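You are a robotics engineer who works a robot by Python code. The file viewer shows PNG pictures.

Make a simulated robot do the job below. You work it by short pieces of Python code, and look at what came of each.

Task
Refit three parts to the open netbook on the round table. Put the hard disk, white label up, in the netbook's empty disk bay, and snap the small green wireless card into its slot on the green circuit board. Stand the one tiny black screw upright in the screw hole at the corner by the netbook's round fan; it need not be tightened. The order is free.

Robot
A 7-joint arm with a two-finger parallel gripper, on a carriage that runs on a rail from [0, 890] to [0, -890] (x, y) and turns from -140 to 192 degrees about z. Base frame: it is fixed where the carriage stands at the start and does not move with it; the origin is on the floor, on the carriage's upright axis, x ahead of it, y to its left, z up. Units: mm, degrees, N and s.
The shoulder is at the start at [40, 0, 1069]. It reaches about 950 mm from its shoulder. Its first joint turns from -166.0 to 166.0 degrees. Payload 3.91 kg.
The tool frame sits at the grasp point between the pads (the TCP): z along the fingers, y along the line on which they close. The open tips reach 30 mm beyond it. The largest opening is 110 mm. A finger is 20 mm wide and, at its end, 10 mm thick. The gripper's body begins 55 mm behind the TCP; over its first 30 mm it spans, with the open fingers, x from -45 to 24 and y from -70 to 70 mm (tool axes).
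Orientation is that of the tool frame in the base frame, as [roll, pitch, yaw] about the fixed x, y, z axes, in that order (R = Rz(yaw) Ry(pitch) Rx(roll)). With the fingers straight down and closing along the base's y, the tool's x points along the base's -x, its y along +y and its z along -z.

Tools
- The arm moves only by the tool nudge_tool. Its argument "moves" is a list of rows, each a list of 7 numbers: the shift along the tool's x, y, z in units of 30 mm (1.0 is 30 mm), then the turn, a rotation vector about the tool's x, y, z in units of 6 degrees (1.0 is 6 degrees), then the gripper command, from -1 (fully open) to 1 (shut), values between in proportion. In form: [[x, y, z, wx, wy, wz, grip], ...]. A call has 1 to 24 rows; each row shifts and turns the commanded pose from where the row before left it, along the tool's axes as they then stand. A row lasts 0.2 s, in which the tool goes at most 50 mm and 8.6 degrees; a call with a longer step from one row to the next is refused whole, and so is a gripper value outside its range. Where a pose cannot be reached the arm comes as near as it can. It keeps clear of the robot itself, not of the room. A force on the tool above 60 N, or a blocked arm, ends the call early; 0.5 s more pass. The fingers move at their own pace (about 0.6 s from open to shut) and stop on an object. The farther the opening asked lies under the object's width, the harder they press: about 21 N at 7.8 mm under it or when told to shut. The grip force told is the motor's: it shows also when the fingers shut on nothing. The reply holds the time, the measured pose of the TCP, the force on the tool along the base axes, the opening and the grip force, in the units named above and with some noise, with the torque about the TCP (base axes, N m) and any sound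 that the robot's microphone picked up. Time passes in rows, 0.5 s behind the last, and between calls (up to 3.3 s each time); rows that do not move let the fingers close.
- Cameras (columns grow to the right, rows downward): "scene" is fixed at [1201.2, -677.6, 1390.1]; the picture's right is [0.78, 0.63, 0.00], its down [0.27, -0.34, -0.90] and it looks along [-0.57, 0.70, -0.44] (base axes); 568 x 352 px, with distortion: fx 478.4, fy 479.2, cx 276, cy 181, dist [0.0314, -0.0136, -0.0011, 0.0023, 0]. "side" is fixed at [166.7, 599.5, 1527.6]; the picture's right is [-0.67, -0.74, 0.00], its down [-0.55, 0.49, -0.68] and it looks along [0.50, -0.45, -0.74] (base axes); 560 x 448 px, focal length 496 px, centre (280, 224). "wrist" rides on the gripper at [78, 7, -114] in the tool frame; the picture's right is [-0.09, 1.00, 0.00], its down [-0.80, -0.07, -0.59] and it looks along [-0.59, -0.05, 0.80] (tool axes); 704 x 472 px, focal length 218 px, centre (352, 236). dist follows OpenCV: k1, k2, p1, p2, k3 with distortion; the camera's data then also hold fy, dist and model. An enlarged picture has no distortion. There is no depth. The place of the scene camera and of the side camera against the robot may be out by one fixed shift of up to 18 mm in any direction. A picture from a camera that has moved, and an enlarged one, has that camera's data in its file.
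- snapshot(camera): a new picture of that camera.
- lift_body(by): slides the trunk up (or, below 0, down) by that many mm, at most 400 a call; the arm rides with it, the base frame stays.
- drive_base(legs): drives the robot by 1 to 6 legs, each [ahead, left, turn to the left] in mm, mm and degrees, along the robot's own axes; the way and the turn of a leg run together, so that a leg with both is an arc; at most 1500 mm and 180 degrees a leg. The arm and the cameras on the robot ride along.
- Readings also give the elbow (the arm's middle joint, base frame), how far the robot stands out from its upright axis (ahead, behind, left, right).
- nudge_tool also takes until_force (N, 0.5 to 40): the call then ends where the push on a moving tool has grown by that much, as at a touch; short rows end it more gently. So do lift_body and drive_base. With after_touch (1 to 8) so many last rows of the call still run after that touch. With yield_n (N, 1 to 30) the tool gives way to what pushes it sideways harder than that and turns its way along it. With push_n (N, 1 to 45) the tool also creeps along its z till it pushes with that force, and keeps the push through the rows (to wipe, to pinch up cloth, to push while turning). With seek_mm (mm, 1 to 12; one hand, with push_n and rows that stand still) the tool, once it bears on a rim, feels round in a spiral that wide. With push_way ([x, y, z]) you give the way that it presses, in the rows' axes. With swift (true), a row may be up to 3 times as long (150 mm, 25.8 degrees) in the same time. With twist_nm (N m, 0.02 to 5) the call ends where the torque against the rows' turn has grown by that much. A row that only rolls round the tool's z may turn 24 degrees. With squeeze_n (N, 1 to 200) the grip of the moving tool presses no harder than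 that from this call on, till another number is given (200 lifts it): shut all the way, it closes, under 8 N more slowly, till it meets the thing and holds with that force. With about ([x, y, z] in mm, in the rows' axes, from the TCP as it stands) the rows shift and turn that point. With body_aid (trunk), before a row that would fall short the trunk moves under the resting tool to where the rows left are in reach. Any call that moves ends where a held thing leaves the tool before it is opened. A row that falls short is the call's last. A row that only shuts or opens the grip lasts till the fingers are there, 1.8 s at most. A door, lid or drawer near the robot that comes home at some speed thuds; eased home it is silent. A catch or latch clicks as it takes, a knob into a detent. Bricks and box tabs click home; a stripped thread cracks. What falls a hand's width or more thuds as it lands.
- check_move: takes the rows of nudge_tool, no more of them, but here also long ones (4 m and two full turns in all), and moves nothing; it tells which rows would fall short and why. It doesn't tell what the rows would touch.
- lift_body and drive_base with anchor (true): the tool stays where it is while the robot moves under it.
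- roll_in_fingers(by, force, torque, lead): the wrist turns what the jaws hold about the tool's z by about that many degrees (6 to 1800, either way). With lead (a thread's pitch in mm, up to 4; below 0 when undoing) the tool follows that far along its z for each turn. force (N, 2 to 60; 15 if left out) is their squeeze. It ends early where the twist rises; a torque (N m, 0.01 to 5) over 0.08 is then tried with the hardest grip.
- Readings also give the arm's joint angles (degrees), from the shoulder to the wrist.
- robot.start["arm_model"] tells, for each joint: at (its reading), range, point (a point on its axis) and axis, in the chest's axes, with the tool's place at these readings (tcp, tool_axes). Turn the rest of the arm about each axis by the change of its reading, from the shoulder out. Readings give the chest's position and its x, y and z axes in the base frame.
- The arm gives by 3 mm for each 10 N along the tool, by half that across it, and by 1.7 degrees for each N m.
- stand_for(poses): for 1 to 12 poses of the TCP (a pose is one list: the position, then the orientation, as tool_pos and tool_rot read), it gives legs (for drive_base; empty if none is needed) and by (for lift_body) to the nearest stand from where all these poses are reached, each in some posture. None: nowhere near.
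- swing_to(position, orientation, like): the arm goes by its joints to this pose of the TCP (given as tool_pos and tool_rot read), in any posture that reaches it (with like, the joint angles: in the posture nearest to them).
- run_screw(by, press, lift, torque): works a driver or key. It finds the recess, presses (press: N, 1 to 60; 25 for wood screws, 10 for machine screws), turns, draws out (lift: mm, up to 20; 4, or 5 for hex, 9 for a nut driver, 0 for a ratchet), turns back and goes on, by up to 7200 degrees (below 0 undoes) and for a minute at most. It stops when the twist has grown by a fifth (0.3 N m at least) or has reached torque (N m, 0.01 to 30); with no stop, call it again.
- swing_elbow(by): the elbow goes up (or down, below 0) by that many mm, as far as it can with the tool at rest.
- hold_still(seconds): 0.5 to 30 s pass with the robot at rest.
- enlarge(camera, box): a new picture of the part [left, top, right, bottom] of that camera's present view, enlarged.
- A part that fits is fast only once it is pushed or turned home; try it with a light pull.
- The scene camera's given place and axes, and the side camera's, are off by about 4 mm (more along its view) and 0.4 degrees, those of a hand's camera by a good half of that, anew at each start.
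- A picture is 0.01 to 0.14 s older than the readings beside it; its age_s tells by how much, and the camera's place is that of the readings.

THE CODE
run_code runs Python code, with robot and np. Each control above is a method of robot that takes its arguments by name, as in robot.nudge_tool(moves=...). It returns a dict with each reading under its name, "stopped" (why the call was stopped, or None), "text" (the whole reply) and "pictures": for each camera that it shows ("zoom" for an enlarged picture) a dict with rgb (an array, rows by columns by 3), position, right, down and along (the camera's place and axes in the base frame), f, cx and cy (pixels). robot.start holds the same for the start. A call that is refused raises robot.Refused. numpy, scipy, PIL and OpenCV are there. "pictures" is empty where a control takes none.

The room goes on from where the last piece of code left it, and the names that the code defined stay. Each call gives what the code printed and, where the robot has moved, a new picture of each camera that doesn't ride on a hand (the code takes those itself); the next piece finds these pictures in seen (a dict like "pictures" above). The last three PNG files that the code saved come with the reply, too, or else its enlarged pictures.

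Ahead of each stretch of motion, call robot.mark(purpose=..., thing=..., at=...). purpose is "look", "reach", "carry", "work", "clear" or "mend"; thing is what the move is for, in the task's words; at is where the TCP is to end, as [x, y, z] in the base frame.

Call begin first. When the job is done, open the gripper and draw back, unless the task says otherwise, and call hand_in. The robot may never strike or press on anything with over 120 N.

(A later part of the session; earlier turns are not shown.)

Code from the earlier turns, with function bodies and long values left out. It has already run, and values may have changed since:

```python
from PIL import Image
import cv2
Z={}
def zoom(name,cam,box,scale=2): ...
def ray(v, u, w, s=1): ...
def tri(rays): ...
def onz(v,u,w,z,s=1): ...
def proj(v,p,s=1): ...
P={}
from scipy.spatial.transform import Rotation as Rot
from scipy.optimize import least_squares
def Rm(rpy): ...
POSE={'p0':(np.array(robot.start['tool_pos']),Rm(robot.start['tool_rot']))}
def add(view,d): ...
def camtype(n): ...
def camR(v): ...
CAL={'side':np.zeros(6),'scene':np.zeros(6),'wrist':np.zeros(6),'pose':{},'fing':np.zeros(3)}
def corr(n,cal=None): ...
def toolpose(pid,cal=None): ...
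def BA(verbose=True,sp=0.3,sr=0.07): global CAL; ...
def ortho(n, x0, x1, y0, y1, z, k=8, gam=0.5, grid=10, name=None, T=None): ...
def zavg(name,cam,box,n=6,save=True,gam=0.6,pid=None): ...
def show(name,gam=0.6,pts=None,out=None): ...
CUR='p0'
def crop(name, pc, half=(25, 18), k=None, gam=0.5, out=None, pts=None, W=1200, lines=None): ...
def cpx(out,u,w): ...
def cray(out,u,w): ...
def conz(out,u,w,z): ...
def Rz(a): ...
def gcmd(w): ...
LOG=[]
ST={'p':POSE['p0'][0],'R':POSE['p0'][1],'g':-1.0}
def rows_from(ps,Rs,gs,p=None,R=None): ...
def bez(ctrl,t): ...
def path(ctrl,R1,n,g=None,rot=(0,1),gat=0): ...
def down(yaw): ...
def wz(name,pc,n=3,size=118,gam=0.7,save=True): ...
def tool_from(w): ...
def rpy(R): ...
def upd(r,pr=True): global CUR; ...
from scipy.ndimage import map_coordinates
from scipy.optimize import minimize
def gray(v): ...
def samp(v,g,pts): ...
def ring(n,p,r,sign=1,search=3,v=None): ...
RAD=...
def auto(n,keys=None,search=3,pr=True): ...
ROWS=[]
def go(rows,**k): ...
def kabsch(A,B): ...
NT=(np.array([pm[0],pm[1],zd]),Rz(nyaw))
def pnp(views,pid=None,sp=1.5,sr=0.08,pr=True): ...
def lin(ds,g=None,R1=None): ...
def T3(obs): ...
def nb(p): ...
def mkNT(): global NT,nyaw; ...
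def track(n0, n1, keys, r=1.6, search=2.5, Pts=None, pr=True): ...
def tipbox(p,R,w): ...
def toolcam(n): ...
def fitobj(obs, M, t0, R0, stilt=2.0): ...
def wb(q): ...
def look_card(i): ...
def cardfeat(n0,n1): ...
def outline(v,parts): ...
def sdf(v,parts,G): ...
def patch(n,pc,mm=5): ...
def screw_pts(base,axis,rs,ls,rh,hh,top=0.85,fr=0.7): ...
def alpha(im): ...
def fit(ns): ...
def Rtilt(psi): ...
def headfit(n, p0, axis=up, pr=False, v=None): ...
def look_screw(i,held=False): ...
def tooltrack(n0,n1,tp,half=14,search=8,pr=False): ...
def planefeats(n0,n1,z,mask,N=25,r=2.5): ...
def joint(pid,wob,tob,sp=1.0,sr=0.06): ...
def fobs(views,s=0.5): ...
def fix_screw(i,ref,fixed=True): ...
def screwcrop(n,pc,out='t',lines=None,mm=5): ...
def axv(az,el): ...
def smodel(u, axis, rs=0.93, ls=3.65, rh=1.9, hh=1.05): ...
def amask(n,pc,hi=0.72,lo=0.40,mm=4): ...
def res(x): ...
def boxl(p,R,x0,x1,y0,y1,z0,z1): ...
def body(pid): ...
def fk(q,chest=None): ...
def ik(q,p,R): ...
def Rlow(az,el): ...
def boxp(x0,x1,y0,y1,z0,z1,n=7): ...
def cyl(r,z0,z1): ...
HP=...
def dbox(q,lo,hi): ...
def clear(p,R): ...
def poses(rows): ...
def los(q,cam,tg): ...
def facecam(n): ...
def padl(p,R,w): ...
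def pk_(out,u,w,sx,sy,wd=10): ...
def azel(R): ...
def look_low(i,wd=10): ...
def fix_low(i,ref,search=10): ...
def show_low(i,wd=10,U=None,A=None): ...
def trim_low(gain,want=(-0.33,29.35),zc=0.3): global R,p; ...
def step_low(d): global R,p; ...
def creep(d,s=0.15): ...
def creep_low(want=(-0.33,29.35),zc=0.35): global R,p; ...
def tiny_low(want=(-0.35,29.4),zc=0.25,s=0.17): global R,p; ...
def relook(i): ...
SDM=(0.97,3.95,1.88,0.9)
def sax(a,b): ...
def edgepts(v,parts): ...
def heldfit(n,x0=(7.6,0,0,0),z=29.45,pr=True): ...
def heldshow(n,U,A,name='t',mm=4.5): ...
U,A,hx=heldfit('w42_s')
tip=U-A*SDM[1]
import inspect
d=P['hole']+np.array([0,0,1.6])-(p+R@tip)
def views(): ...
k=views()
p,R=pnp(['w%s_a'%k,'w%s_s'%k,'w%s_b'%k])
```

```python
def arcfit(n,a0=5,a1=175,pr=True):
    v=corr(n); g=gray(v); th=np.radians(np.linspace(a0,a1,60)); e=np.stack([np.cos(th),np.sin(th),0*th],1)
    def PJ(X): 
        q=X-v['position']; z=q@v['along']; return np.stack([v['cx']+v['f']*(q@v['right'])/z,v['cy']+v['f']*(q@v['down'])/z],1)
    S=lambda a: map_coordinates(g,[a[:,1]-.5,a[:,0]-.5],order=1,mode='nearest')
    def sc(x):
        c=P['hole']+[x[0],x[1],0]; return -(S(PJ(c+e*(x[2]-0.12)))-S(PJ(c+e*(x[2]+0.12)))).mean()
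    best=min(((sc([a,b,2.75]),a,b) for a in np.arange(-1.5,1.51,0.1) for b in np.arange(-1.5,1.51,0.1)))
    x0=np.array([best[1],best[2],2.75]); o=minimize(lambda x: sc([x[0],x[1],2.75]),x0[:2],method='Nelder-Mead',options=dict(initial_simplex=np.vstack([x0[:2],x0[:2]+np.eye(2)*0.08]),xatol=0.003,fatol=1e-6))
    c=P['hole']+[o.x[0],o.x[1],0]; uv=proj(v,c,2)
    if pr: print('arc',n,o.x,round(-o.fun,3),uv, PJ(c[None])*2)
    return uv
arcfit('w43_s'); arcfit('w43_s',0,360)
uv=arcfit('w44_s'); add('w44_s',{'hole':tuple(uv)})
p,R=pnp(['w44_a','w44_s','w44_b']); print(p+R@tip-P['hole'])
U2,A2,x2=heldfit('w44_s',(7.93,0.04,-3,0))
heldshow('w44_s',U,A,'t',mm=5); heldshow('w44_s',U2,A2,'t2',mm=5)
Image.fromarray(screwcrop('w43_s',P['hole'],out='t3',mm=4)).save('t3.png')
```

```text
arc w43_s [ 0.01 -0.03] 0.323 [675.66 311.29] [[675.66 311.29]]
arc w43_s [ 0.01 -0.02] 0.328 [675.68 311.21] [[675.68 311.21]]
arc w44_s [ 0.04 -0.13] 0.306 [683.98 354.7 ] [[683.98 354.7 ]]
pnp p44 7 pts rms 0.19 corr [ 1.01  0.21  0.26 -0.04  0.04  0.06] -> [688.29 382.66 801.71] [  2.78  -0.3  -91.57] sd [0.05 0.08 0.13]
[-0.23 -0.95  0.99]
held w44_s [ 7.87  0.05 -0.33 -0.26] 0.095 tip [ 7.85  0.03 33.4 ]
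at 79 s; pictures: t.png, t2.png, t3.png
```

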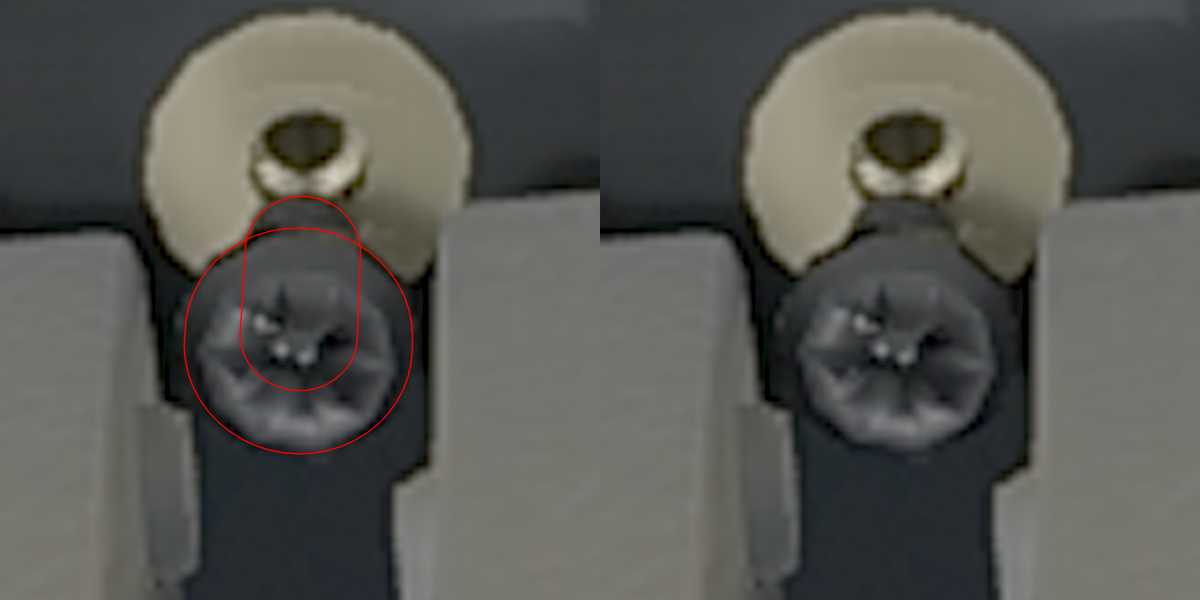

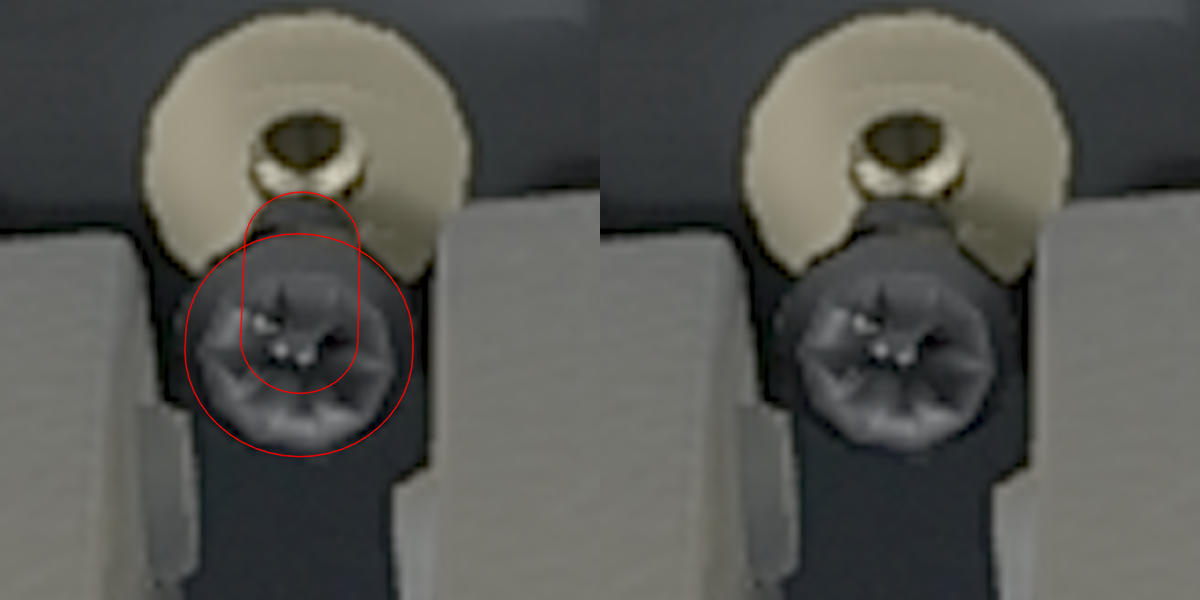

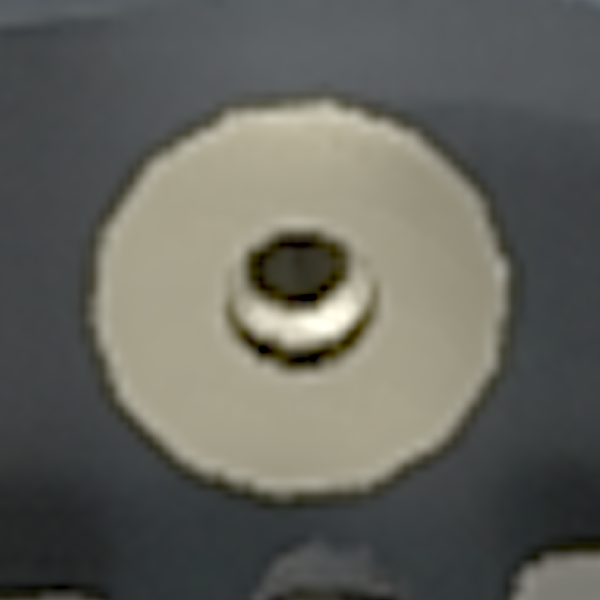

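```python
for pid,l in LOG[-12:]:
    print(pid,[l.get(k) for k in l if 'force' in k], l.get('joint angles',l.get('joint_angles')))
print(LOG[-1][1].keys())
for a,b,rows,kw in ROWS[-16:]:
    pa,Ra=toolpose(a); pb,Rb=toolpose(b)
    q=pa.copy(); Q=Ra.copy()
    for rw in rows:
        q=q+Q@(rw[:3]*30); Q=Q@Rot.from_rotvec(np.radians(rw[3:6]*6)).as_matrix()
    print(a,b,a in CAL['pose'],b in CAL['pose'],len(rows),'cmd',(q-pa).round(2),'err',(pb-q).round(2),'rot err',np.degrees(Rot.from_matrix(Rb@Q.T).as_rotvec()).round(2),kw)
```

```text
p33 [[0.4, 0.5, 0.8], [0.44, 0.09, 0.69], 0.1] [-81.7, 108.3, -65.1, 109.2, 25.7, -21.5, 85.0]
p34 [[-0.1, -0.4, -1.0], [-0.05, 0.46, 0.35], 0.1] [-81.7, 108.1, -65.0, 109.5, 25.6, -21.7, 85.0]
p35 [[0.3, 0.0, 0.5], [0.09, 0.11, -0.25], 0.1] [-81.8, 108.2, -65.1, 109.3, 25.8, -21.4, 84.9]
p36 [[0.3, -0.3, 0.2], 0.0] [-81.8, 108.2, -65.1, 109.3, 25.8, -21.4, 84.9]
p37 [[-0.3, -0.4, -0.4], 0.0] [-81.8, 108.2, -65.1, 109.3, 25.8, -21.4, 84.9]
p38 [[-0.1, 0.2, 0.0], 0.0] [-81.7, 108.2, -65.0, 109.4, 25.8, -21.5, 84.9]
p39 [[-0.3, -0.5, 0.1], [-0.24, 0.08, 0.09], 0.1] [-81.7, 108.2, -65.0, 109.4, 25.8, -21.5, 84.9]
p40 [[-1.4, 0.0, 0.4], [0.03, -0.02, 0.06], 0.0] [-81.7, 108.2, -65.0, 109.4, 25.8, -21.5, 84.9]
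p41 [[-0.4, 0.8, -0.4], [-0.1, 0.15, 0.22], 2.3] [-81.7, 108.2, -65.0, 109.4, 25.8, -21.5, 84.9]
p42 [[-0.8, 0.2, 0.1], [0.14, -0.2, -0.26], 3.0] [-80.1, 102.3, -66.9, 112.2, 19.7, -23.5, 84.8]
p43 [[0.3, -1.0, 0.0], [0.61, 0.32, -0.13], 3.1] [-17.7, 61.7, -21.0, 72.3, 24.3, 47.3, 82.5]
p44 [[0.2, -0.3, -0.5], [0.07, -0.37, 0.4], 2.8] [-17.5, 62.4, -20.8, 72.2, 24.5, 46.7, 82.4]
dict_keys(['stopped', 'text', 'clock', 'tool_pos', 'tool_rot', 'wrist_force', 'mean force', 'wrist_torque', 'grip_width', 'grasp_force', 'joint angles', 'elbow', "joints allow a turn about the tool's z of", 'trunk travel left (down, up)', 'robot x, y, heading', 'stands out', 'chest position', 'chest axes'])
p19 p20 True True 18 cmd [ -0.32 128.    11.5 ] err [ 1.32 -0.13 -0.32] rot err [ 0.07 -0.14  0.22] {}
p20 p21 True True 6 cmd [ -1.55   0.32 -22.45] err [-0.16 -0.6   0.14] rot err [-0.    0.01  0.05] {}
p21 p22 True True 2 cmd [ 0.17 -0.   -1.39] err [ 0.61  0.63 -0.79] rot err [-0.05  0.01 -0.01] {}
p23 p24 True True 3 cmd [-0.46  0.01  0.74] err [-0.12 -0.48  0.28] rot err [ 0.01 -0.04  0.02] {}
p24 p25 True True 3 cmd [ 0.01 -0.   -0.16] err [-0.01 -0.01  0.06] rot err [-0. -0.  0.] {}
p25 p26 True True 2 cmd [0. 0. 0.] err [-0.06 -0.01  0.04] rot err [-0.01 -0.01  0.01] {}
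p26 p27 True True 6 cmd [ 0.  0. 30.] err [-0.14  0.18  0.11] rot err [ 0.07  0.03 -0.04] {}
p27 p28 True True 24 cmd [-28.97  17.02   3.16] err [-0.61 -0.23  0.28] rot err [ 0.21 -0.04 -0.  ] {}
p28 p29 True True 10 cmd [ 11.78  -2.51 -47.28] err [-0.44 -0.22 -0.42] rot err [ 0.01  0.06 -0.02] {'until_force': 6}
p29 p30 True True 5 cmd [ 3.19 -0.17 -2.41] err [-0.38  0.46  0.07] rot err [ 0.03 -0.    0.01] {}
p30 p31 True True 3 cmd [ 0.46 -0.41  0.  ] err [0.94 0.28 0.01] rot err [0.03 0.   0.01] {}
p38 p39 True True 2 cmd [0. 0. 0.] err [0. 0. 0.] rot err [ 0.03 -0.02  0.03] {'squeeze_n': 4}
p40 p41 True True 3 cmd [0. 0. 0.] err [0. 0. 0.] rot err [0. 0. 0.] {'squeeze_n': 9}
p41 p42 True True 9 cmd [ 8. -1. 42.] err [-0.43  0.56 -0.57] rot err [ 0.    0.02 -0.02] {}
p42 p43 True True 24 cmd [ 63.52 -68.3    0.03] err [ 0.11 -0.28  1.83] rot err [-0.29  0.02  0.  ] {}
p43 p44 True True 7 cmd [-0.09  0.45 -7.19] err [-0.12 -0.94 -0.6 ] rot err [-0.01  0.2  -0.06] {}
at 79 s; pictures: none, as the robot has not moved
```

```python
def measure(showit=True):
    k=views()
    auto('w%s_a'%k,['b2','b3','b4'],pr=False); auto('w%s_b'%k,['b2','b3','b4'],pr=False)
    vs=['w%s_a'%k,'w%s_s'%k,'w%s_b'%k]
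    pnp(vs,pr=False)
    uv=arcfit('w%s_s'%k,20,160); add('w%s_s'%k,{'hole':tuple(uv)})
    p,R=pnp(vs); e=p+R@tip-P['hole']; print('tip - hole',e)
    if showit: heldshow('w%s_s'%k,U,A,'t',mm=5)
    return p,R,e
d=np.array([0.2,0.7,0.2])
r=go(lin([d,d*0,d*0]))
p,R,e=measure()
```

```text
p45 clock: 79.6 | tool_pos: [687.2, 383.3, 803.0] | tool_rot: [176.9, 0.2, 88.4] | wrist_force: [-0.3, -1.0, -0.4] | mean force: [0.18, 0.02, 0.14] | wrist_torque: [0.0, 0.02, 0.01] | grip_width: 3.6 | grasp_force: 2.9 | joint angles: [-17.7, 62.4, -20.8, 72.1, 24.4, 46.7, 82.6] | joints allow a turn about the tool's z of: [110.0, -300.0] | trunk travel left (down, up): [-514.0, 76.0]
  from cam [687.83 384.95 802.18] [  2.99  -0.21 -91.68] stopped: None
arc w45_s [ 0.01 -0.28] 0.318 [684.19 375.  ] [[684.19 375.  ]]
pnp p45 7 pts rms 0.39 corr [ 0.56 -0.9  -0.3  -0.08  0.11  0.13] -> [688.39 384.05 801.88] [  2.88  -0.29 -91.55] sd [0.06 0.09 0.16]
tip - hole [-0.08  0.45  1.17]
at 80 s; pictures: scene, side, t.png
```

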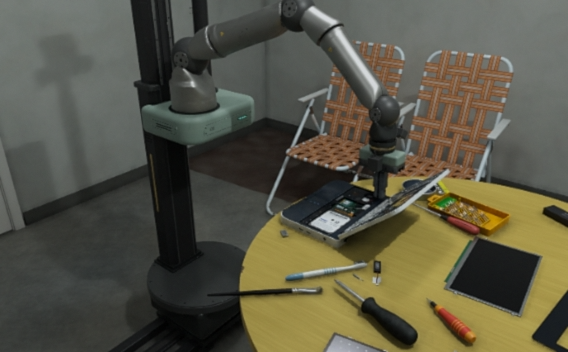

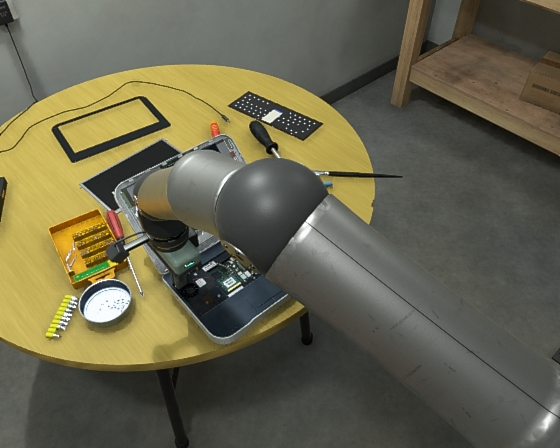

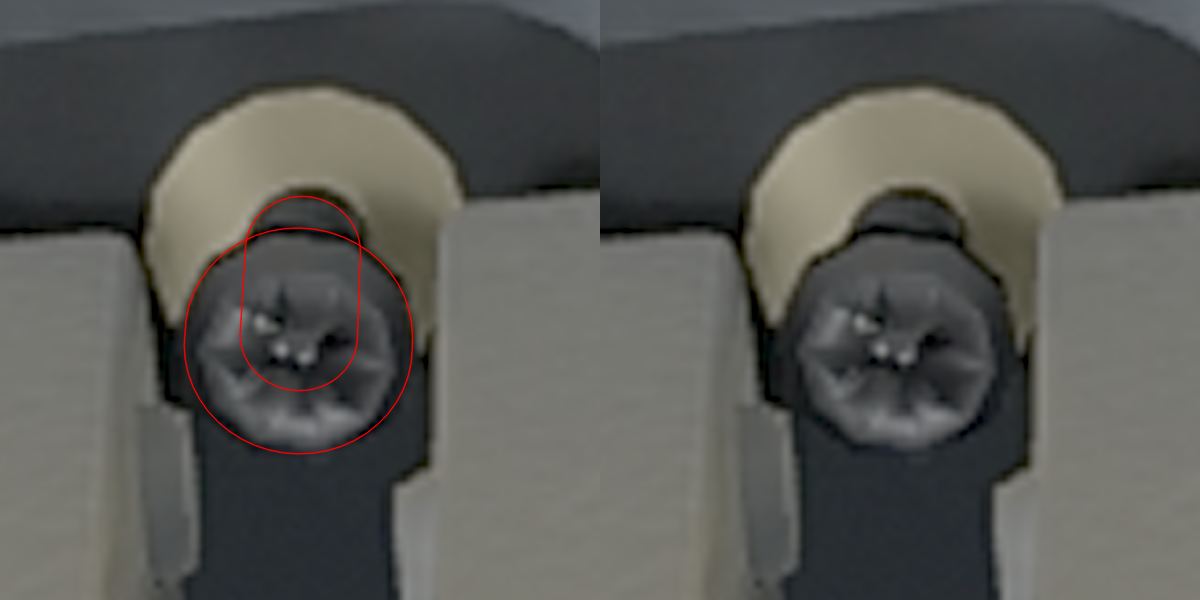

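```python
d=np.array([0.05,-0.38,0.0])
r=go(lin([d,d*0,d*0]))
p,R,e=measure()
```

```text
p46 clock: 80.3 | tool_pos: [687.2, 383.3, 802.9] | tool_rot: [176.9, 0.2, 88.5] | wrist_force: [-0.5, 0.1, 0.1] | mean force: [0.13, 0.03, 0.1] | wrist_torque: [0.0, 0.02, -0.02] | grip_width: 3.6 | grasp_force: 3.2 | joint angles: [-17.7, 62.4, -20.8, 72.1, 24.4, 46.7, 82.6] | joints allow a turn about the tool's z of: [110.0, -300.0] | trunk travel left (down, up): [-514.0, 76.0]
  from cam [687.85 384.96 802.17] [  2.99  -0.2  -91.67] stopped: None
arc w46_s [ 0.07 -0.2 ] 0.316 [684.2  375.34] [[684.2  375.34]]
pnp p46 7 pts rms 0.21 corr [ 0.53 -0.84 -0.19 -0.05  0.07  0.14] -> [688.38 384.12 801.98] [  2.92  -0.25 -91.53] sd [0.06 0.08 0.14]
tip - hole [-0.06  0.54  1.28]
at 80 s; pictures: scene, side, t.png
```

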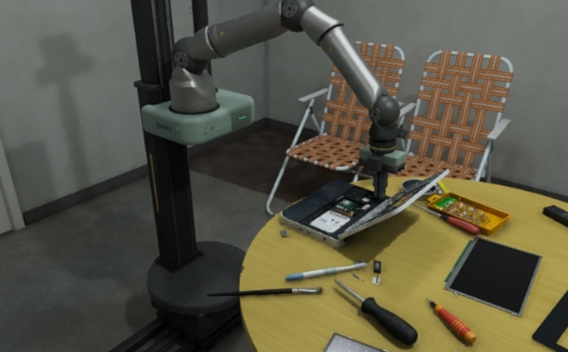

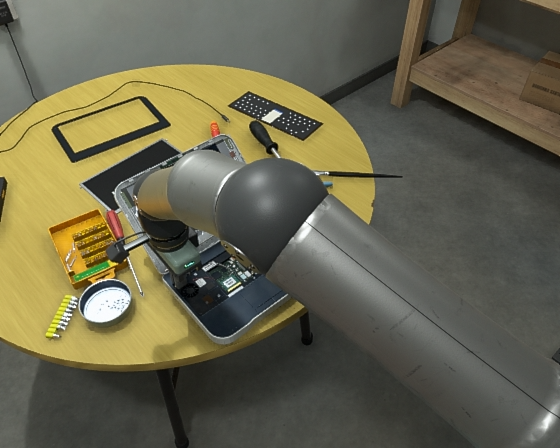

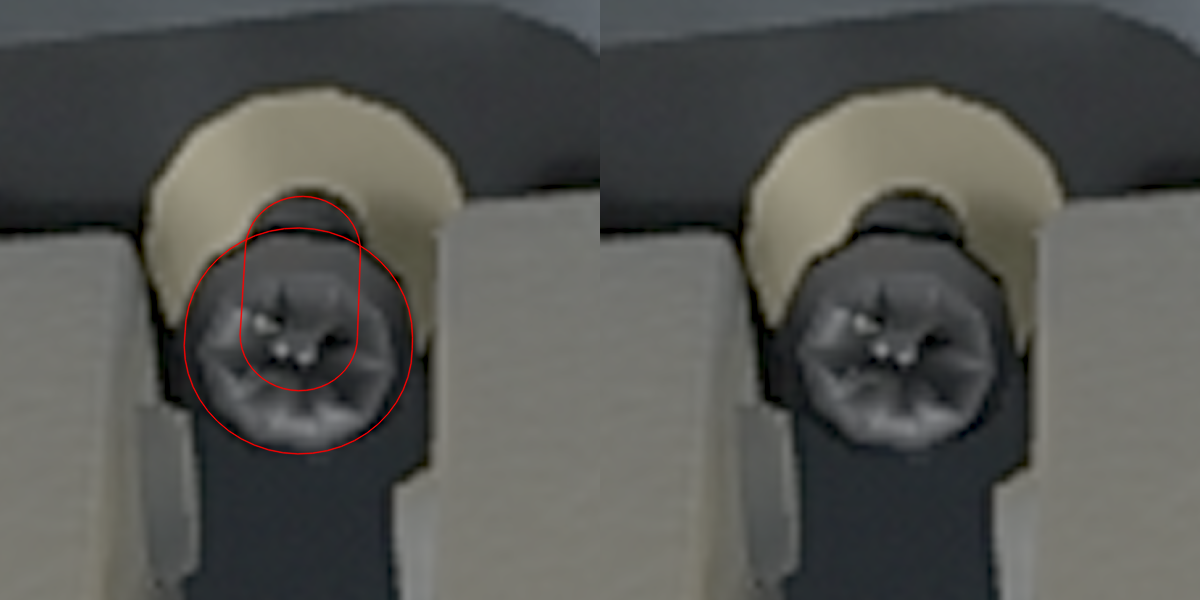

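```python
for pid,l in LOG[-27:]:
    print(pid,l['clock'],l['tool_pos'],l['robot x, y, heading'],l['trunk travel left (down, up)'],l['chest position'],l['grip_width'], toolpose(pid)[0].round(2), pid in CAL['pose'])
print(len(ROWS))
for a,b,rows,kw in ROWS[-19:]:
    pa,Ra=toolpose(a); print(a,b,[(Ra@(rw[:3]*30)).round(2).tolist() for rw in rows[-5:]])
```

```text
p20 45.1 [632.7, 438.8, 807.2] [-1.5, 324.3, -0.3] [-514.0, 76.0] [1.3, 322.8, 1069.1] 9.9 [634.32 438.32 806.36] True
p21 46.7 [631.1, 438.1, 783.8] [-1.5, 324.3, -0.3] [-514.0, 76.0] [1.3, 322.8, 1069.1] 9.9 [632.61 438.04 784.06] True
p22 47.4 [631.9, 438.5, 783.4] [-1.5, 324.3, -0.3] [-514.0, 76.0] [1.4, 322.8, 1069.1] 9.9 [633.39 438.67 781.88] True
p23 48.1 [631.8, 438.5, 783.5] [-1.5, 324.3, -0.3] [-514.0, 76.0] [1.3, 322.8, 1069.1] 9.9 [633.24 438.66 781.95] True
p24 48.8 [631.7, 438.7, 783.7] [-1.5, 324.3, -0.3] [-514.0, 76.0] [1.3, 322.8, 1069.1] 9.9 [632.66 438.2  782.97] True
p25 49.5 [631.8, 438.7, 783.6] [-1.5, 324.3, -0.3] [-514.0, 76.0] [1.3, 322.8, 1069.1] 9.9 [632.66 438.19 782.88] True
p26 51.0 [631.7, 438.7, 783.6] [-1.5, 324.3, -0.3] [-514.0, 76.0] [1.3, 322.8, 1069.1] 2.7 [632.6  438.18 782.92] True
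p27 52.3 [632.7, 438.0, 814.8] [-1.5, 324.3, -0.3] [-514.0, 76.0] [1.3, 322.8, 1069.1] 10.0 [632.46 438.36 813.03] True
p28 57.2 [601.8, 454.2, 818.2] [-1.5, 324.3, -0.3] [-514.0, 76.0] [1.3, 322.8, 1069.6] 10.0 [602.88 455.16 816.48] True
p29 60.0 [614.0, 452.5, 768.7] [-1.5, 324.3, -0.3] [-514.0, 76.0] [1.3, 322.8, 1069.6] 10.0 [614.22 452.42 768.78] True
p30 61.1 [615.8, 452.5, 767.5] [-1.5, 324.3, -0.3] [-514.0, 76.0] [1.3, 322.8, 1069.6] 10.0 [617.02 452.71 766.44] True
p31 61.8 [617.9, 452.7, 767.5] [-1.5, 324.3, -0.3] [-514.0, 76.0] [1.3, 322.8, 1069.6] 10.0 [618.43 452.58 766.46] True
p32 62.5 [617.5, 452.4, 767.2] [-1.5, 324.3, -0.3] [-514.0, 76.0] [0.3, 323.5, 1069.6] 9.6 [618.07 452.23 766.16] True
p33 63.2 [617.6, 452.5, 767.3] [-1.5, 324.3, -0.3] [-514.0, 76.0] [0.4, 323.5, 1069.5] 10.0 [618.1  452.3  766.18] True
p34 63.9 [616.4, 450.6, 768.1] [-1.5, 324.3, -0.3] [-514.0, 76.0] [0.4, 323.5, 1069.5] 10.1 [617.26 451.61 767.08] True
p35 65.8 [616.9, 452.4, 767.4] [-1.5, 324.3, -0.3] [-514.0, 76.0] [0.4, 323.5, 1069.5] 10.1 [617.43 453.05 766.23] True
p36 66.3 [616.9, 452.4, 767.4] [-1.5, 324.3, -0.3] [-514.0, 76.0] [0.4, 323.5, 1069.5] 10.1 [617.42 453.05 766.23] True
p37 66.8 [616.9, 452.4, 767.4] [-1.5, 324.3, -0.3] [-514.0, 76.0] [0.4, 323.5, 1069.5] 10.1 [617.39 453.04 766.25] True
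p38 67.6 [616.6, 452.6, 768.0] [-1.5, 324.3, -0.3] [-514.0, 76.0] [0.4, 323.5, 1069.5] 10.1 [617.31 452.18 766.22] True
p39 68.8 [616.6, 452.7, 768.0] [-1.5, 324.3, -0.3] [-514.0, 76.0] [0.4, 323.5, 1069.5] 3.9 [617.31 452.18 766.22] True
p40 69.6 [616.6, 452.7, 768.0] [-1.5, 324.3, -0.3] [-514.0, 76.0] [0.4, 323.5, 1069.5] 3.9 [617.31 452.18 766.22] True
p41 70.6 [616.6, 452.7, 768.0] [-1.5, 324.3, -0.3] [-514.0, 76.0] [0.4, 323.5, 1069.5] 3.5 [617.31 452.18 766.22] True
p42 72.5 [624.3, 451.6, 808.6] [-1.5, 324.3, -0.3] [-514.0, 76.0] [0.4, 323.5, 1069.3] 3.6 [624.88 451.74 807.64] True
p43 77.4 [688.9, 383.8, 810.6] [-1.5, 324.3, -0.3] [-514.0, 76.0] [0.4, 323.5, 1069.3] 3.6 [688.51 383.15 809.5 ] True
p44 78.9 [687.8, 383.3, 803.3] [-1.5, 324.3, -0.3] [-514.0, 76.0] [0.4, 323.5, 1069.3] 3.6 [688.29 382.66 801.71] True
p45 79.6 [687.2, 383.3, 803.0] [-1.5, 324.3, -0.3] [-514.0, 76.0] [0.4, 323.5, 1069.3] 3.6 [688.39 384.05 801.88] True
p46 80.3 [687.2, 383.3, 802.9] [-1.5, 324.3, -0.3] [-514.0, 76.0] [0.4, 323.5, 1069.3] 3.6 [688.38 384.12 801.98] True
32
p18 p19 [[0.85, -0.02, -0.05], [0.85, -0.02, -0.05], [0.85, -0.02, -0.05]]
p19 p20 [[-8.35, 2.33, -5.82], [-5.69, 0.71, -6.56], [-2.7, -0.17, -6.07], [-0.72, -0.32, -4.18], [-0.06, -0.13, -1.49]]
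p20 p21 [[-0.51, 0.1, -4.14], [-0.45, 0.09, -5.4], [-0.25, 0.05, -5.42], [-0.08, 0.02, -4.17], [-0.01, 0.0, -1.67]]
p21 p22 [[0.09, -0.0, -0.7], [0.09, -0.0, -0.7]]
p23 p24 [[-0.46, 0.01, 0.74], [0.0, 0.0, 0.0], [0.0, 0.0, 0.0]]
p24 p25 [[0.01, -0.0, -0.16], [0.0, 0.0, 0.0], [0.0, 0.0, 0.0]]
p25 p26 [[0.0, 0.0, 0.0], [0.0, 0.0, 0.0]]
p26 p27 [[-0.0, -0.0, 10.31], [-0.0, -0.0, 10.31], [-0.0, -0.0, 4.69], [0.0, 0.0, 0.0], [0.0, 0.0, 0.0]]
p27 p28 [[0.09, 1.2, 0.05], [0.07, 0.75, 0.01], [0.03, 0.26, -0.0], [0.0, 0.0, 0.0], [0.0, 0.0, 0.0]]
p28 p29 [[2.36, -0.52, -7.48], [2.25, -0.52, -5.05], [1.09, -0.26, -1.79], [0.0, 0.0, 0.0], [0.0, 0.0, 0.0]]
p29 p30 [[1.27, -0.07, -0.96], [1.27, -0.07, -0.96], [0.64, -0.03, -0.48], [0.0, 0.0, 0.0], [0.0, 0.0, 0.0]]
p30 p31 [[0.46, -0.41, -0.0], [0.0, 0.0, 0.0], [0.0, 0.0, 0.0]]
p38 p39 [[0.0, 0.0, 0.0], [0.0, 0.0, 0.0]]
p40 p41 [[0.0, 0.0, 0.0], [0.0, 0.0, 0.0], [0.0, 0.0, 0.0]]
p41 p42 [[2.13, -0.44, 8.11], [1.79, -0.42, 5.86], [0.74, -0.18, 2.26], [0.0, 0.0, 0.0], [0.0, 0.0, 0.0]]
p42 p43 [[3.21, -0.6, -0.48], [1.97, -0.5, -0.45], [0.67, -0.19, -0.18], [0.0, 0.0, 0.0], [0.0, 0.0, 0.0]]
p43 p44 [[-0.02, 0.09, -1.44], [-0.01, 0.05, -0.72], [-0.0, 0.02, -0.36], [0.0, 0.0, 0.0], [0.0, 0.0, 0.0]]
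p44 p45 [[0.2, 0.7, 0.2], [0.0, 0.0, 0.0], [0.0, 0.0, 0.0]]
p45 p46 [[0.05, -0.38, -0.0], [0.0, 0.0, 0.0], [0.0, 0.0, 0.0]]
at 80 s; pictures: none, as the robot has not moved
```

```python
am=robot.start['arm_model']
def fkj(q):
    l=LOG[-1][1]; C=np.array(l['chest axes']).T; c=np.array(l['chest position'])
    pts=[np.array(a,float) for a in am['point']]+[np.array(am['tcp'],float)]; ax=[np.array(a,float)/np.linalg.norm(a) for a in am['axis']]; T=np.array(am['tool_axes']).T
    for i in range(7):
        M=Rot.from_rotvec(ax[i]*np.radians(q[i]-am['at'][i])).as_matrix()
        for j in range(i+1,8): pts[j]=pts[i]+M@(pts[j]-pts[i])
        for j in range(i+1,7): ax[j]=M@ax[j]
        T=M@T
    return [c+C@a for a in pts],[C@a for a in ax],C@T
q=np.array(LOG[-1][1]['joint angles']); pts,ax,T=fkj(q); print(pts[-1],rpy(T))
tp=pts[-1]+T@tip
for i in range(7): print(i+1,'tip mm per 0.1 deg',(np.cross(ax[i],tp-pts[i])*np.radians(0.1)).round(2),'axis',ax[i].round(2))
J=np.array([np.concatenate([np.cross(ax[i],pts[-1]-pts[i])*np.pi/180,ax[i]]) for i in range(7)]).T
N=np.linalg.svd(J)[2][-1]; print('null',N.round(3))
Jp=np.linalg.pinv(J)
with np.printoptions(precision=3,suppress=True):
    for d in ([-0.09,0.45,-7.19],[0.2,0.7,0.2],[0.05,-0.38,0]): print(d,Jp@np.r_[d,0,0,0])
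    for pid,d in (('p30',[0.46,-0.41,0]),('p30',[1.4,-0.13,0.02]),('p37',[-0.08,-0.86,-0.03]),('p21',[0.17,0,-1.39]),('p21',[0.78,0.63,-2.18]),('p23',[-0.46,0.01,0.74]),('p23',[-0.58,-0.47,1.02])):
        q_=np.array(dict(LOG)[pid]['joint angles']); pts_,ax_,T_=fkj(q_)
        J_=np.array([np.concatenate([np.cross(ax_[i],pts_[-1]-pts_[i])*np.pi/180,ax_[i]]) for i in range(7)]).T
        print(pid,d,np.linalg.pinv(J_)@np.r_[d,0,0,0]); print(J_[:3]*0.1)
```

```text
[688.17 383.93 803.06] [  3.04  -0.35 -91.53]
1 tip mm per 0.1 deg [ 0.12 -1.13  0.  ] axis [ 0.  0. -1.]
2 tip mm per 0.1 deg [-0.5  -0.16 -1.12] axis [-0.3   0.95  0.  ]
3 tip mm per 0.1 deg [-0.19  0.97 -0.2 ] axis [0.85 0.26 0.46]
4 tip mm per 0.1 deg [-0.74 -0.26 -0.5 ] axis [-0.12  0.94 -0.31]
5 tip mm per 0.1 deg [0.06 0.3  0.01] axis [ 0.75 -0.12 -0.65]
6 tip mm per 0.1 deg [-0.41  0.06 -0.02] axis [0.16 0.99 0.  ]
7 tip mm per 0.1 deg [ 0.01 -0.    0.  ] axis [ 0.05 -0.01 -1.  ]
null [ 0.3  -0.1   0.55  0.   -0.66 -0.12  0.38]
[-0.09, 0.45, -7.19] [ 0.074  0.711  0.181 -0.197  0.158 -0.529 -0.031]
[0.2, 0.7, 0.2] [-0.057  0.018 -0.014 -0.076 -0.007  0.059  0.079]
[0.05, -0.38, 0] [ 0.036  0.001  0.002 -0.004 -0.001  0.001 -0.033]
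p30 [0.46, -0.41, 0] [ 0.099  0.004 -0.021 -0.044 -0.03  -0.048 -0.001]
[[ 0.225 -0.078 -0.424 -0.264  0.03  -0.091  0.   ]
 [-1.006 -0.521 -0.242 -0.87  -0.02  -0.345  0.   ]
 [ 0.    -0.371 -0.913  0.362  0.126 -0.031  0.   ]]
p30 [1.4, -0.13, 0.02] [ 0.21   0.003 -0.097 -0.213 -0.058  0.029 -0.031]
[[ 0.225 -0.078 -0.424 -0.264  0.03  -0.091  0.   ]
 [-1.006 -0.521 -0.242 -0.87  -0.02  -0.345  0.   ]
 [ 0.    -0.371 -0.913  0.362  0.126 -0.031  0.   ]]
p37 [-0.08, -0.86, -0.03] [ 0.058  0.008  0.031  0.073 -0.021 -0.136  0.024]
[[ 0.226 -0.078 -0.424 -0.263  0.03  -0.091 -0.   ]
 [-1.007 -0.521 -0.24  -0.871 -0.02  -0.344  0.   ]
 [ 0.    -0.373 -0.914  0.36   0.125 -0.033 -0.   ]]
p21 [0.17, 0, -1.39] [ 0.043  0.167  0.051 -0.09   0.036 -0.084 -0.019]
[[ 0.199 -0.452 -0.28  -0.752  0.027 -0.353  0.   ]
 [-1.032 -0.206  0.934 -0.318  0.203  0.048  0.   ]
 [ 0.    -1.022 -0.208 -0.443  0.002 -0.032  0.   ]]
p21 [0.78, 0.63, -2.18] [ 0.02   0.333  0.053 -0.298  0.047 -0.041  0.057]
[[ 0.199 -0.452 -0.28  -0.752  0.027 -0.353  0.   ]
 [-1.032 -0.206  0.934 -0.318  0.203  0.048  0.   ]
 [ 0.    -1.022 -0.208 -0.443  0.002 -0.032  0.   ]]
p23 [-0.46, 0.01, 0.74] [-0.036 -0.129 -0.017  0.139 -0.012 -0.007 -0.004]
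[[ 0.201 -0.455 -0.282 -0.751  0.027 -0.353 -0.   ]
 [-1.034 -0.207  0.934 -0.32   0.203  0.047 -0.   ]
 [ 0.    -1.024 -0.208 -0.444  0.002 -0.032 -0.   ]]
p23 [-0.58, -0.47, 1.02] [ 0.002 -0.184 -0.015  0.202 -0.017 -0.018 -0.055]
[[ 0.201 -0.455 -0.282 -0.751  0.027 -0.353 -0.   ]
 [-1.034 -0.207  0.934 -0.32   0.203  0.047 -0.   ]
 [ 0.    -1.024 -0.208 -0.444  0.002 -0.032 -0.   ]]
at 80 s; pictures: none, as the robot has not moved
```

```python
def wristtrim(exy,extra=np.zeros(3)):
    Jt=np.array([np.cross(ax[i],tp-pts[i])*np.pi/180 for i in range(7)]).T
    M=np.vstack([Jt[:2,4:],N[4:]]); dq=np.zeros(7); dq[4:]=np.linalg.solve(M,np.r_[exy,0]); tw=J@dq
    print('dq',dq.round(3),'twist',tw.round(3))
    R0=ST['R']; row=[float(a) for a in list(R0.T@(tw[:3]+extra)/30)+list(R0.T@tw[3:]/6)+[ST['g']]]
    return [row,[0.0]*6+[ST['g']],[0.0]*6+[ST['g']]]
r=go(wristtrim([0.06,-0.5],np.array([-0.03,0.25,0])))
p,R,e=measure()
```

```text
dq [ 0.    0.    0.    0.   -0.16 -0.05 -0.29] twist [ 0.1  -0.43  0.01 -0.14 -0.02  0.39]
p47 clock: 81.0 | tool_pos: [687.2, 383.3, 803.0] | tool_rot: [176.9, 0.2, 88.5] | wrist_force: [0.2, -0.5, -0.1] | mean force: [-0.07, -0.05, 0.27] | wrist_torque: [0.02, 0.0, -0.04] | grip_width: 3.6 | grasp_force: 3.1 | joint angles: [-17.7, 62.4, -20.8, 72.1, 24.4, 46.7, 82.6] | joints allow a turn about the tool's z of: [110.0, -300.0] | trunk travel left (down, up): [-514.0, 76.0]
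  from cam [687.86 384.96 802.17] [  2.99  -0.2  -91.67] stopped: None
arc w47_s [-0.   -0.27] 0.312 [684.19 375.64] [[684.19 375.64]]
pnp p47 7 pts rms 0.39 corr [ 0.54 -0.87 -0.29 -0.07  0.1   0.14] -> [688.39 384.09 801.88] [  2.89  -0.27 -91.54] sd [0.06 0.09 0.16]
tip - hole [-0.07  0.5   1.17]
at 81 s; pictures: scene, side, t.png
```

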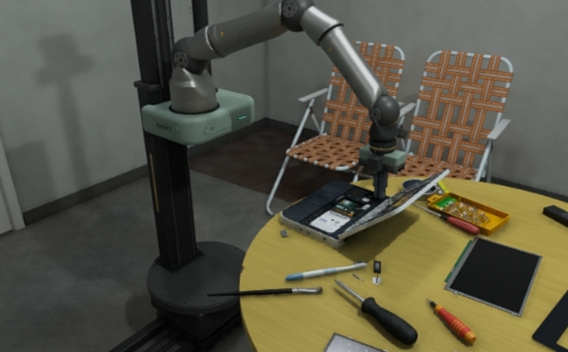

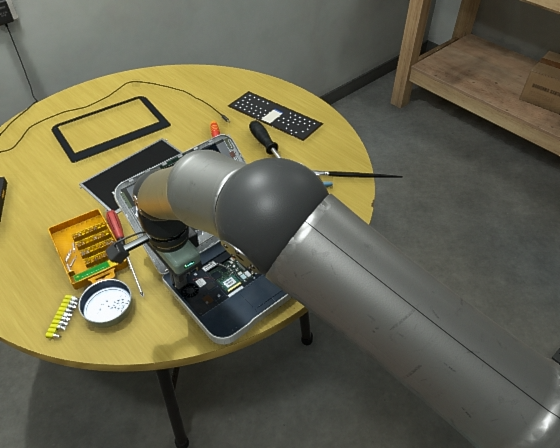

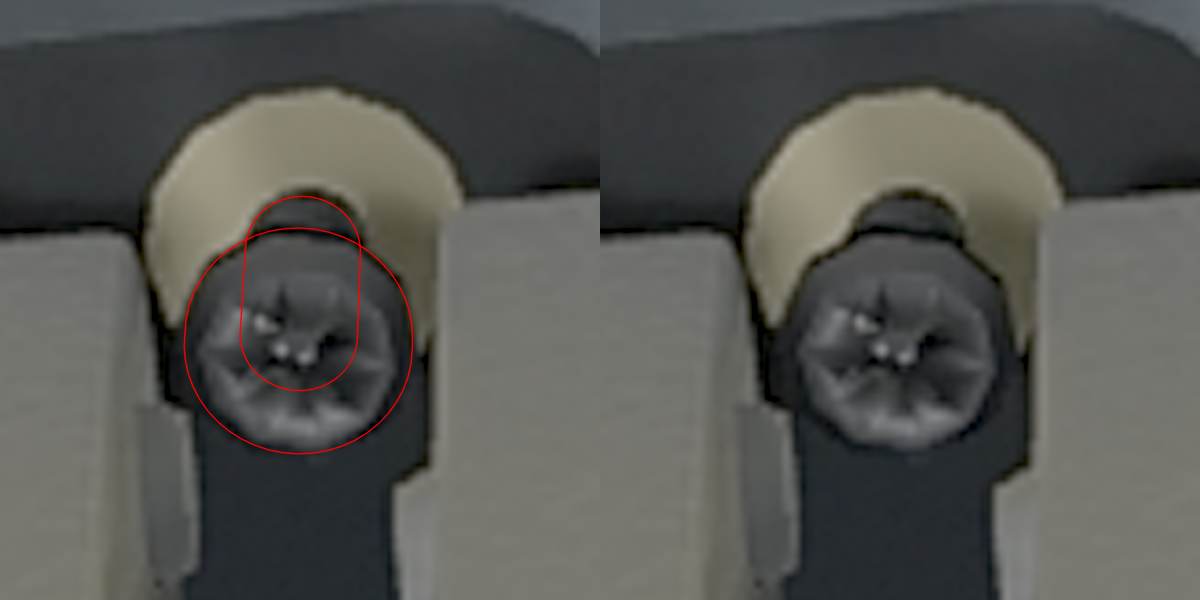

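```python
def trim(d,yaw):
    R0=ST['R']; z=[0.0]*6+[ST['g']]
    return [[float(a) for a in list(R0.T@np.array(d)/30)+list(R0.T@np.array([0,0,yaw])/6)+[ST['g']]],z,z]
r=go(trim([0.1,0.12,0.0],0.8))
p,R,e=measure()
```

```text
p48 clock: 81.7 | tool_pos: [687.2, 383.3, 803.0] | tool_rot: [177.0, 0.3, 89.5] | wrist_force: [-0.2, 1.1, 0.7] | mean force: [-0.38, 0.25, -0.38] | wrist_torque: [0.03, -0.04, -0.02] | grip_width: 3.6 | grasp_force: 2.9 | joint angles: [-17.5, 62.4, -20.5, 72.1, 24.2, 46.7, 81.7] | joints allow a turn about the tool's z of: [110.0, -300.0] | trunk travel left (down, up): [-514.0, 76.0]
  from cam [688.1  384.01 803.45] [  2.94  -0.26 -90.68] stopped: None
arc w48_s [ 0.1  -0.16] 0.319 [685.76 376.02] [[685.76 376.02]]
pnp p48 7 pts rms 0.21 corr [ 0.33  0.15 -1.53 -0.05  0.05  0.13] -> [688.44 384.15 801.92] [  2.89  -0.31 -90.54] sd [0.06 0.08 0.13]
tip - hole [-0.16  0.57  1.21]
at 82 s; pictures: scene, side, t.png
```

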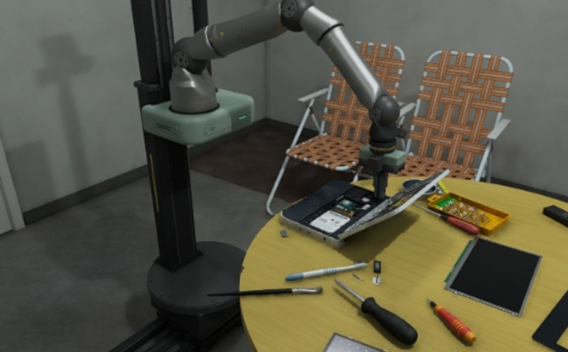

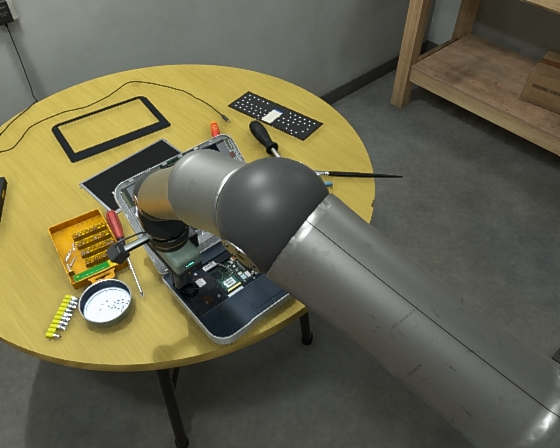

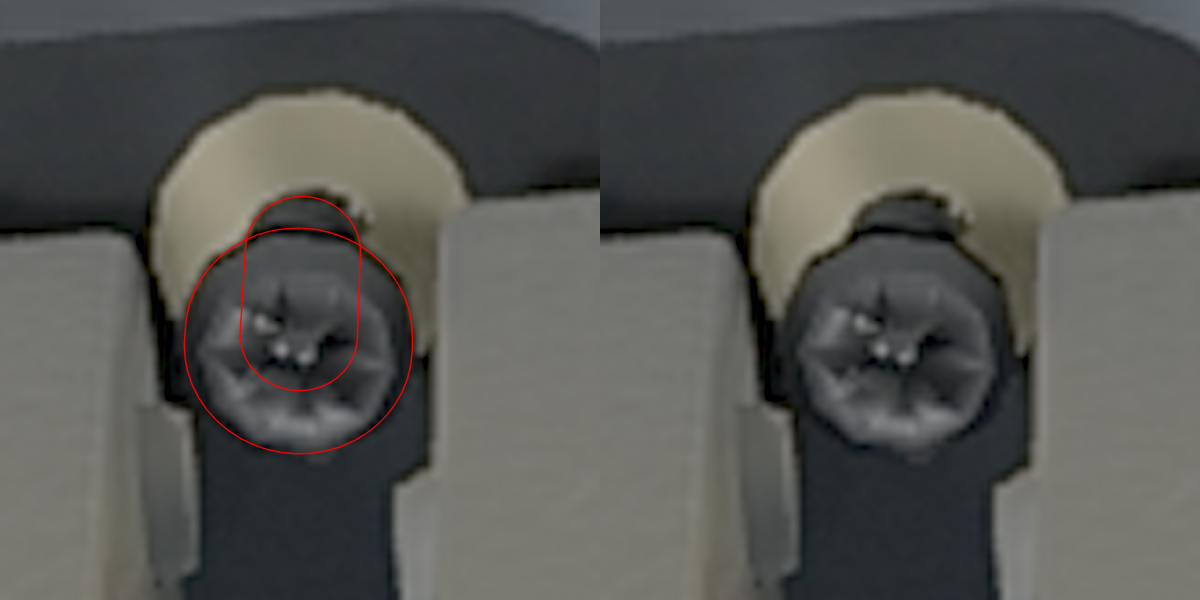

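```python
Image.fromarray(Z['w48']['rgb'].astype(np.uint8)).resize((1408,944)).save('t.png')
```

```text
at 82 s; pictures: t.png
```

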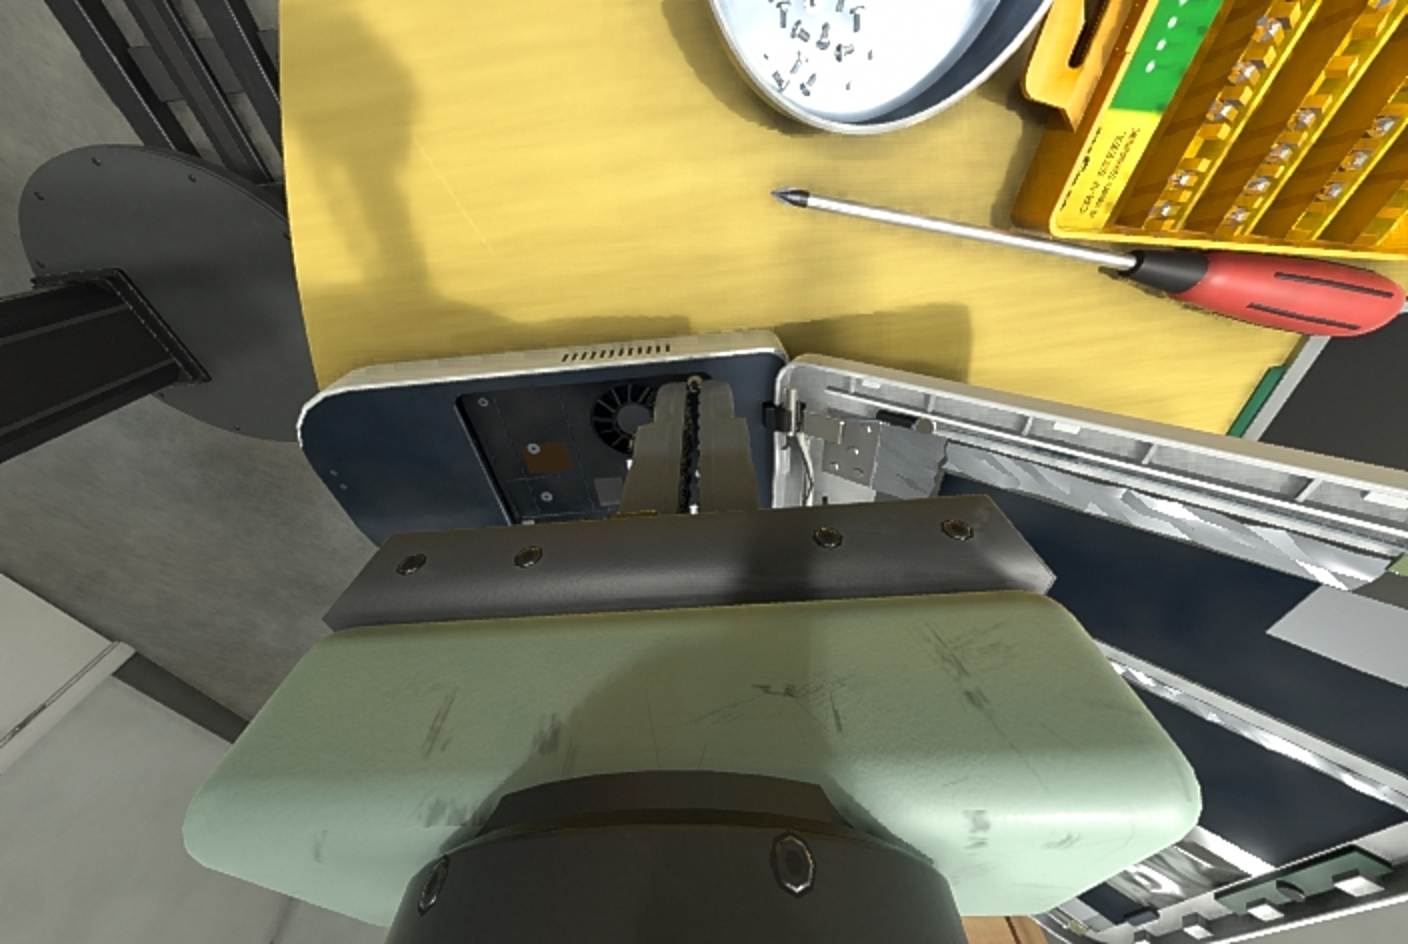

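```python
def prep(n):
    g=np.sqrt(np.clip(Z[n]['rgb'].astype(np.float32).mean(2),1,255)); g=g/cv2.GaussianBlur(g,(0,0),25); return np.clip(g*90,0,255).astype(np.uint8)
GM=np.array([[0,944],[380,944],[170,850],[310,620],[375,520],[610,500],[628,412],[655,372],[735,372],[765,500],[995,485],[1065,575],[1215,790],[1190,860],[1020,944]])/2
def gmask(n):
    v=Z[n]; v0=Z['w45']; H,W=v['rgb'].shape[:2]; m=np.full((H,W),255,np.uint8)
    pp=np.array([proj(v,np.array(v0['position'])+ray(v0,u,w,1)[1]*100) for u,w in GM[1:]]); cv2.fillPoly(m,[pp.astype(np.int32)],0)
    return cv2.erode(m,np.ones((21,21),np.uint8))
FT=[]
for suf in ('','_a','_b','_s'):
    n0='w45'+suf; c=cv2.goodFeaturesToTrack(prep(n0),70,0.02,12,mask=gmask(n0))[:,0]
    v=corr(n0)
    for u in c:
        if not(12<u[0]<692 and 12<u[1]<460): continue
        X=onz(v,u[0]+.5,u[1]+.5,767.4)
        deck=606<X[0]<696 and 330<X[1]<394
        far=suf=='' and u[0]<135
        if far: X=onz(v,u[0]+.5,u[1]+.5,200) if (ray(v,u[0],u[1],1)[1][2]<-0.2) else v['position']+ray(v,u[0]+.5,u[1]+.5,1)[1]*1000
        FT.append(dict(suf=suf,u=u,X=X,sz=0.5 if deck else (300 if far else 20),ob={}))
def trackto(k):
    for suf in ('','_a','_b','_s'):
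        n0,n1='w45'+suf,'w%s%s'%(k,suf)
        if n1 not in Z: continue
        fs=[f for f in FT if f['suf']==suf]; a,b=prep(n0),prep(n1)
        u0=np.float32([f['u'] for f in fs]); g=np.float32([proj(corr(n1),f['X'])-.5 for f in fs])
        u1,st,er=cv2.calcOpticalFlowPyrLK(a,b,u0,g.copy(),winSize=(15,15),maxLevel=1,flags=cv2.OPTFLOW_USE_INITIAL_FLOW,criteria=(3,50,1e-4))
        for f,u,s_,e_ in zip(fs,u1,st[:,0],er[:,0]):
            if s_ and e_<8 and 8<u[0]<696 and 8<u[1]<464: f['ob'][k]=u+.5
def relpose(k):
    trackto(k); pid='p'+k; fs=[f for f in FT if k in f['ob']]
    v0={s:corr('w45'+s) for s in ('','_a','_b','_s')}
    X=np.array([f['X'] for f in fs]); D=np.array([ray(v0[f['suf']],*(f['u']+.5),1)[1] for f in fs]); D=D/np.abs(D[:,2:]).clip(0.3)*np.array([f['sz'] for f in fs])[:,None]; O=np.array([f['ob'][k] for f in fs]); sf=np.array([f['suf'] for f in fs])
    def res(e):
        CAL['pose'][pid]=e; out=[]
        for s in set(sf):
            m=sf==s; v=corr('w'+k+s); a=proj(v,X[m]); g=(proj(v,X[m]+D[m]*0.01)-a)*100; r_=a-O[m]; gn=np.linalg.norm(g,axis=1)+1e-9; t=g/gn[:,None]
            out+= [(r_*t).sum(1)/np.hypot(0.15,gn),(r_[:,0]*t[:,1]-r_[:,1]*t[:,0])/0.15]
        return np.concatenate(out)
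    old=CAL['pose'].get(pid,np.zeros(6)).copy()
    s=least_squares(res,old,loss='cauchy',f_scale=1.0); CAL['pose'][pid]=s.x; p,R=toolpose(pid); CAL['pose'][pid]=old
    print(k,len(fs),'med',np.median(np.abs(s.fun)).round(2),p,rpy(R),'tip-hole',p+R@tip-P['hole'],'read rot',rpy(POSE[pid][1])); return p,R
print('45',toolpose('p45')[0],rpy(toolpose('p45')[1]))
for k in ('43','44','46','47','48'): relpose(k)
```

```text
45 [688.39 384.05 801.88] [  2.88  -0.29 -91.55]
43 187 med 0.62 [688.53 383.05 809.33] [  2.94  -0.3  -91.57] tip-hole [ 0.1  -0.56  8.62] read rot [  3.    -0.28 -91.55]
44 263 med 0.51 [688.23 382.67 801.84] [  2.88  -0.28 -91.56] tip-hole [-0.24 -0.93  1.13] read rot [  2.83  -0.26 -91.63]
46 265 med 0.21 [688.4  384.07 801.86] [  2.88  -0.28 -91.55] tip-hole [-0.07  0.47  1.15] read rot [  2.99  -0.2  -91.67]
47 265 med 0.24 [688.4  384.08 801.87] [  2.88  -0.28 -91.54] tip-hole [-0.07  0.48  1.16] read rot [  2.99  -0.2  -91.67]
48 263 med 0.62 [688.44 384.09 801.89] [  2.89  -0.27 -90.55] tip-hole [-0.16  0.53  1.18] read rot [  2.94  -0.26 -90.68]
at 82 s; pictures: none, as the robot has not moved
```

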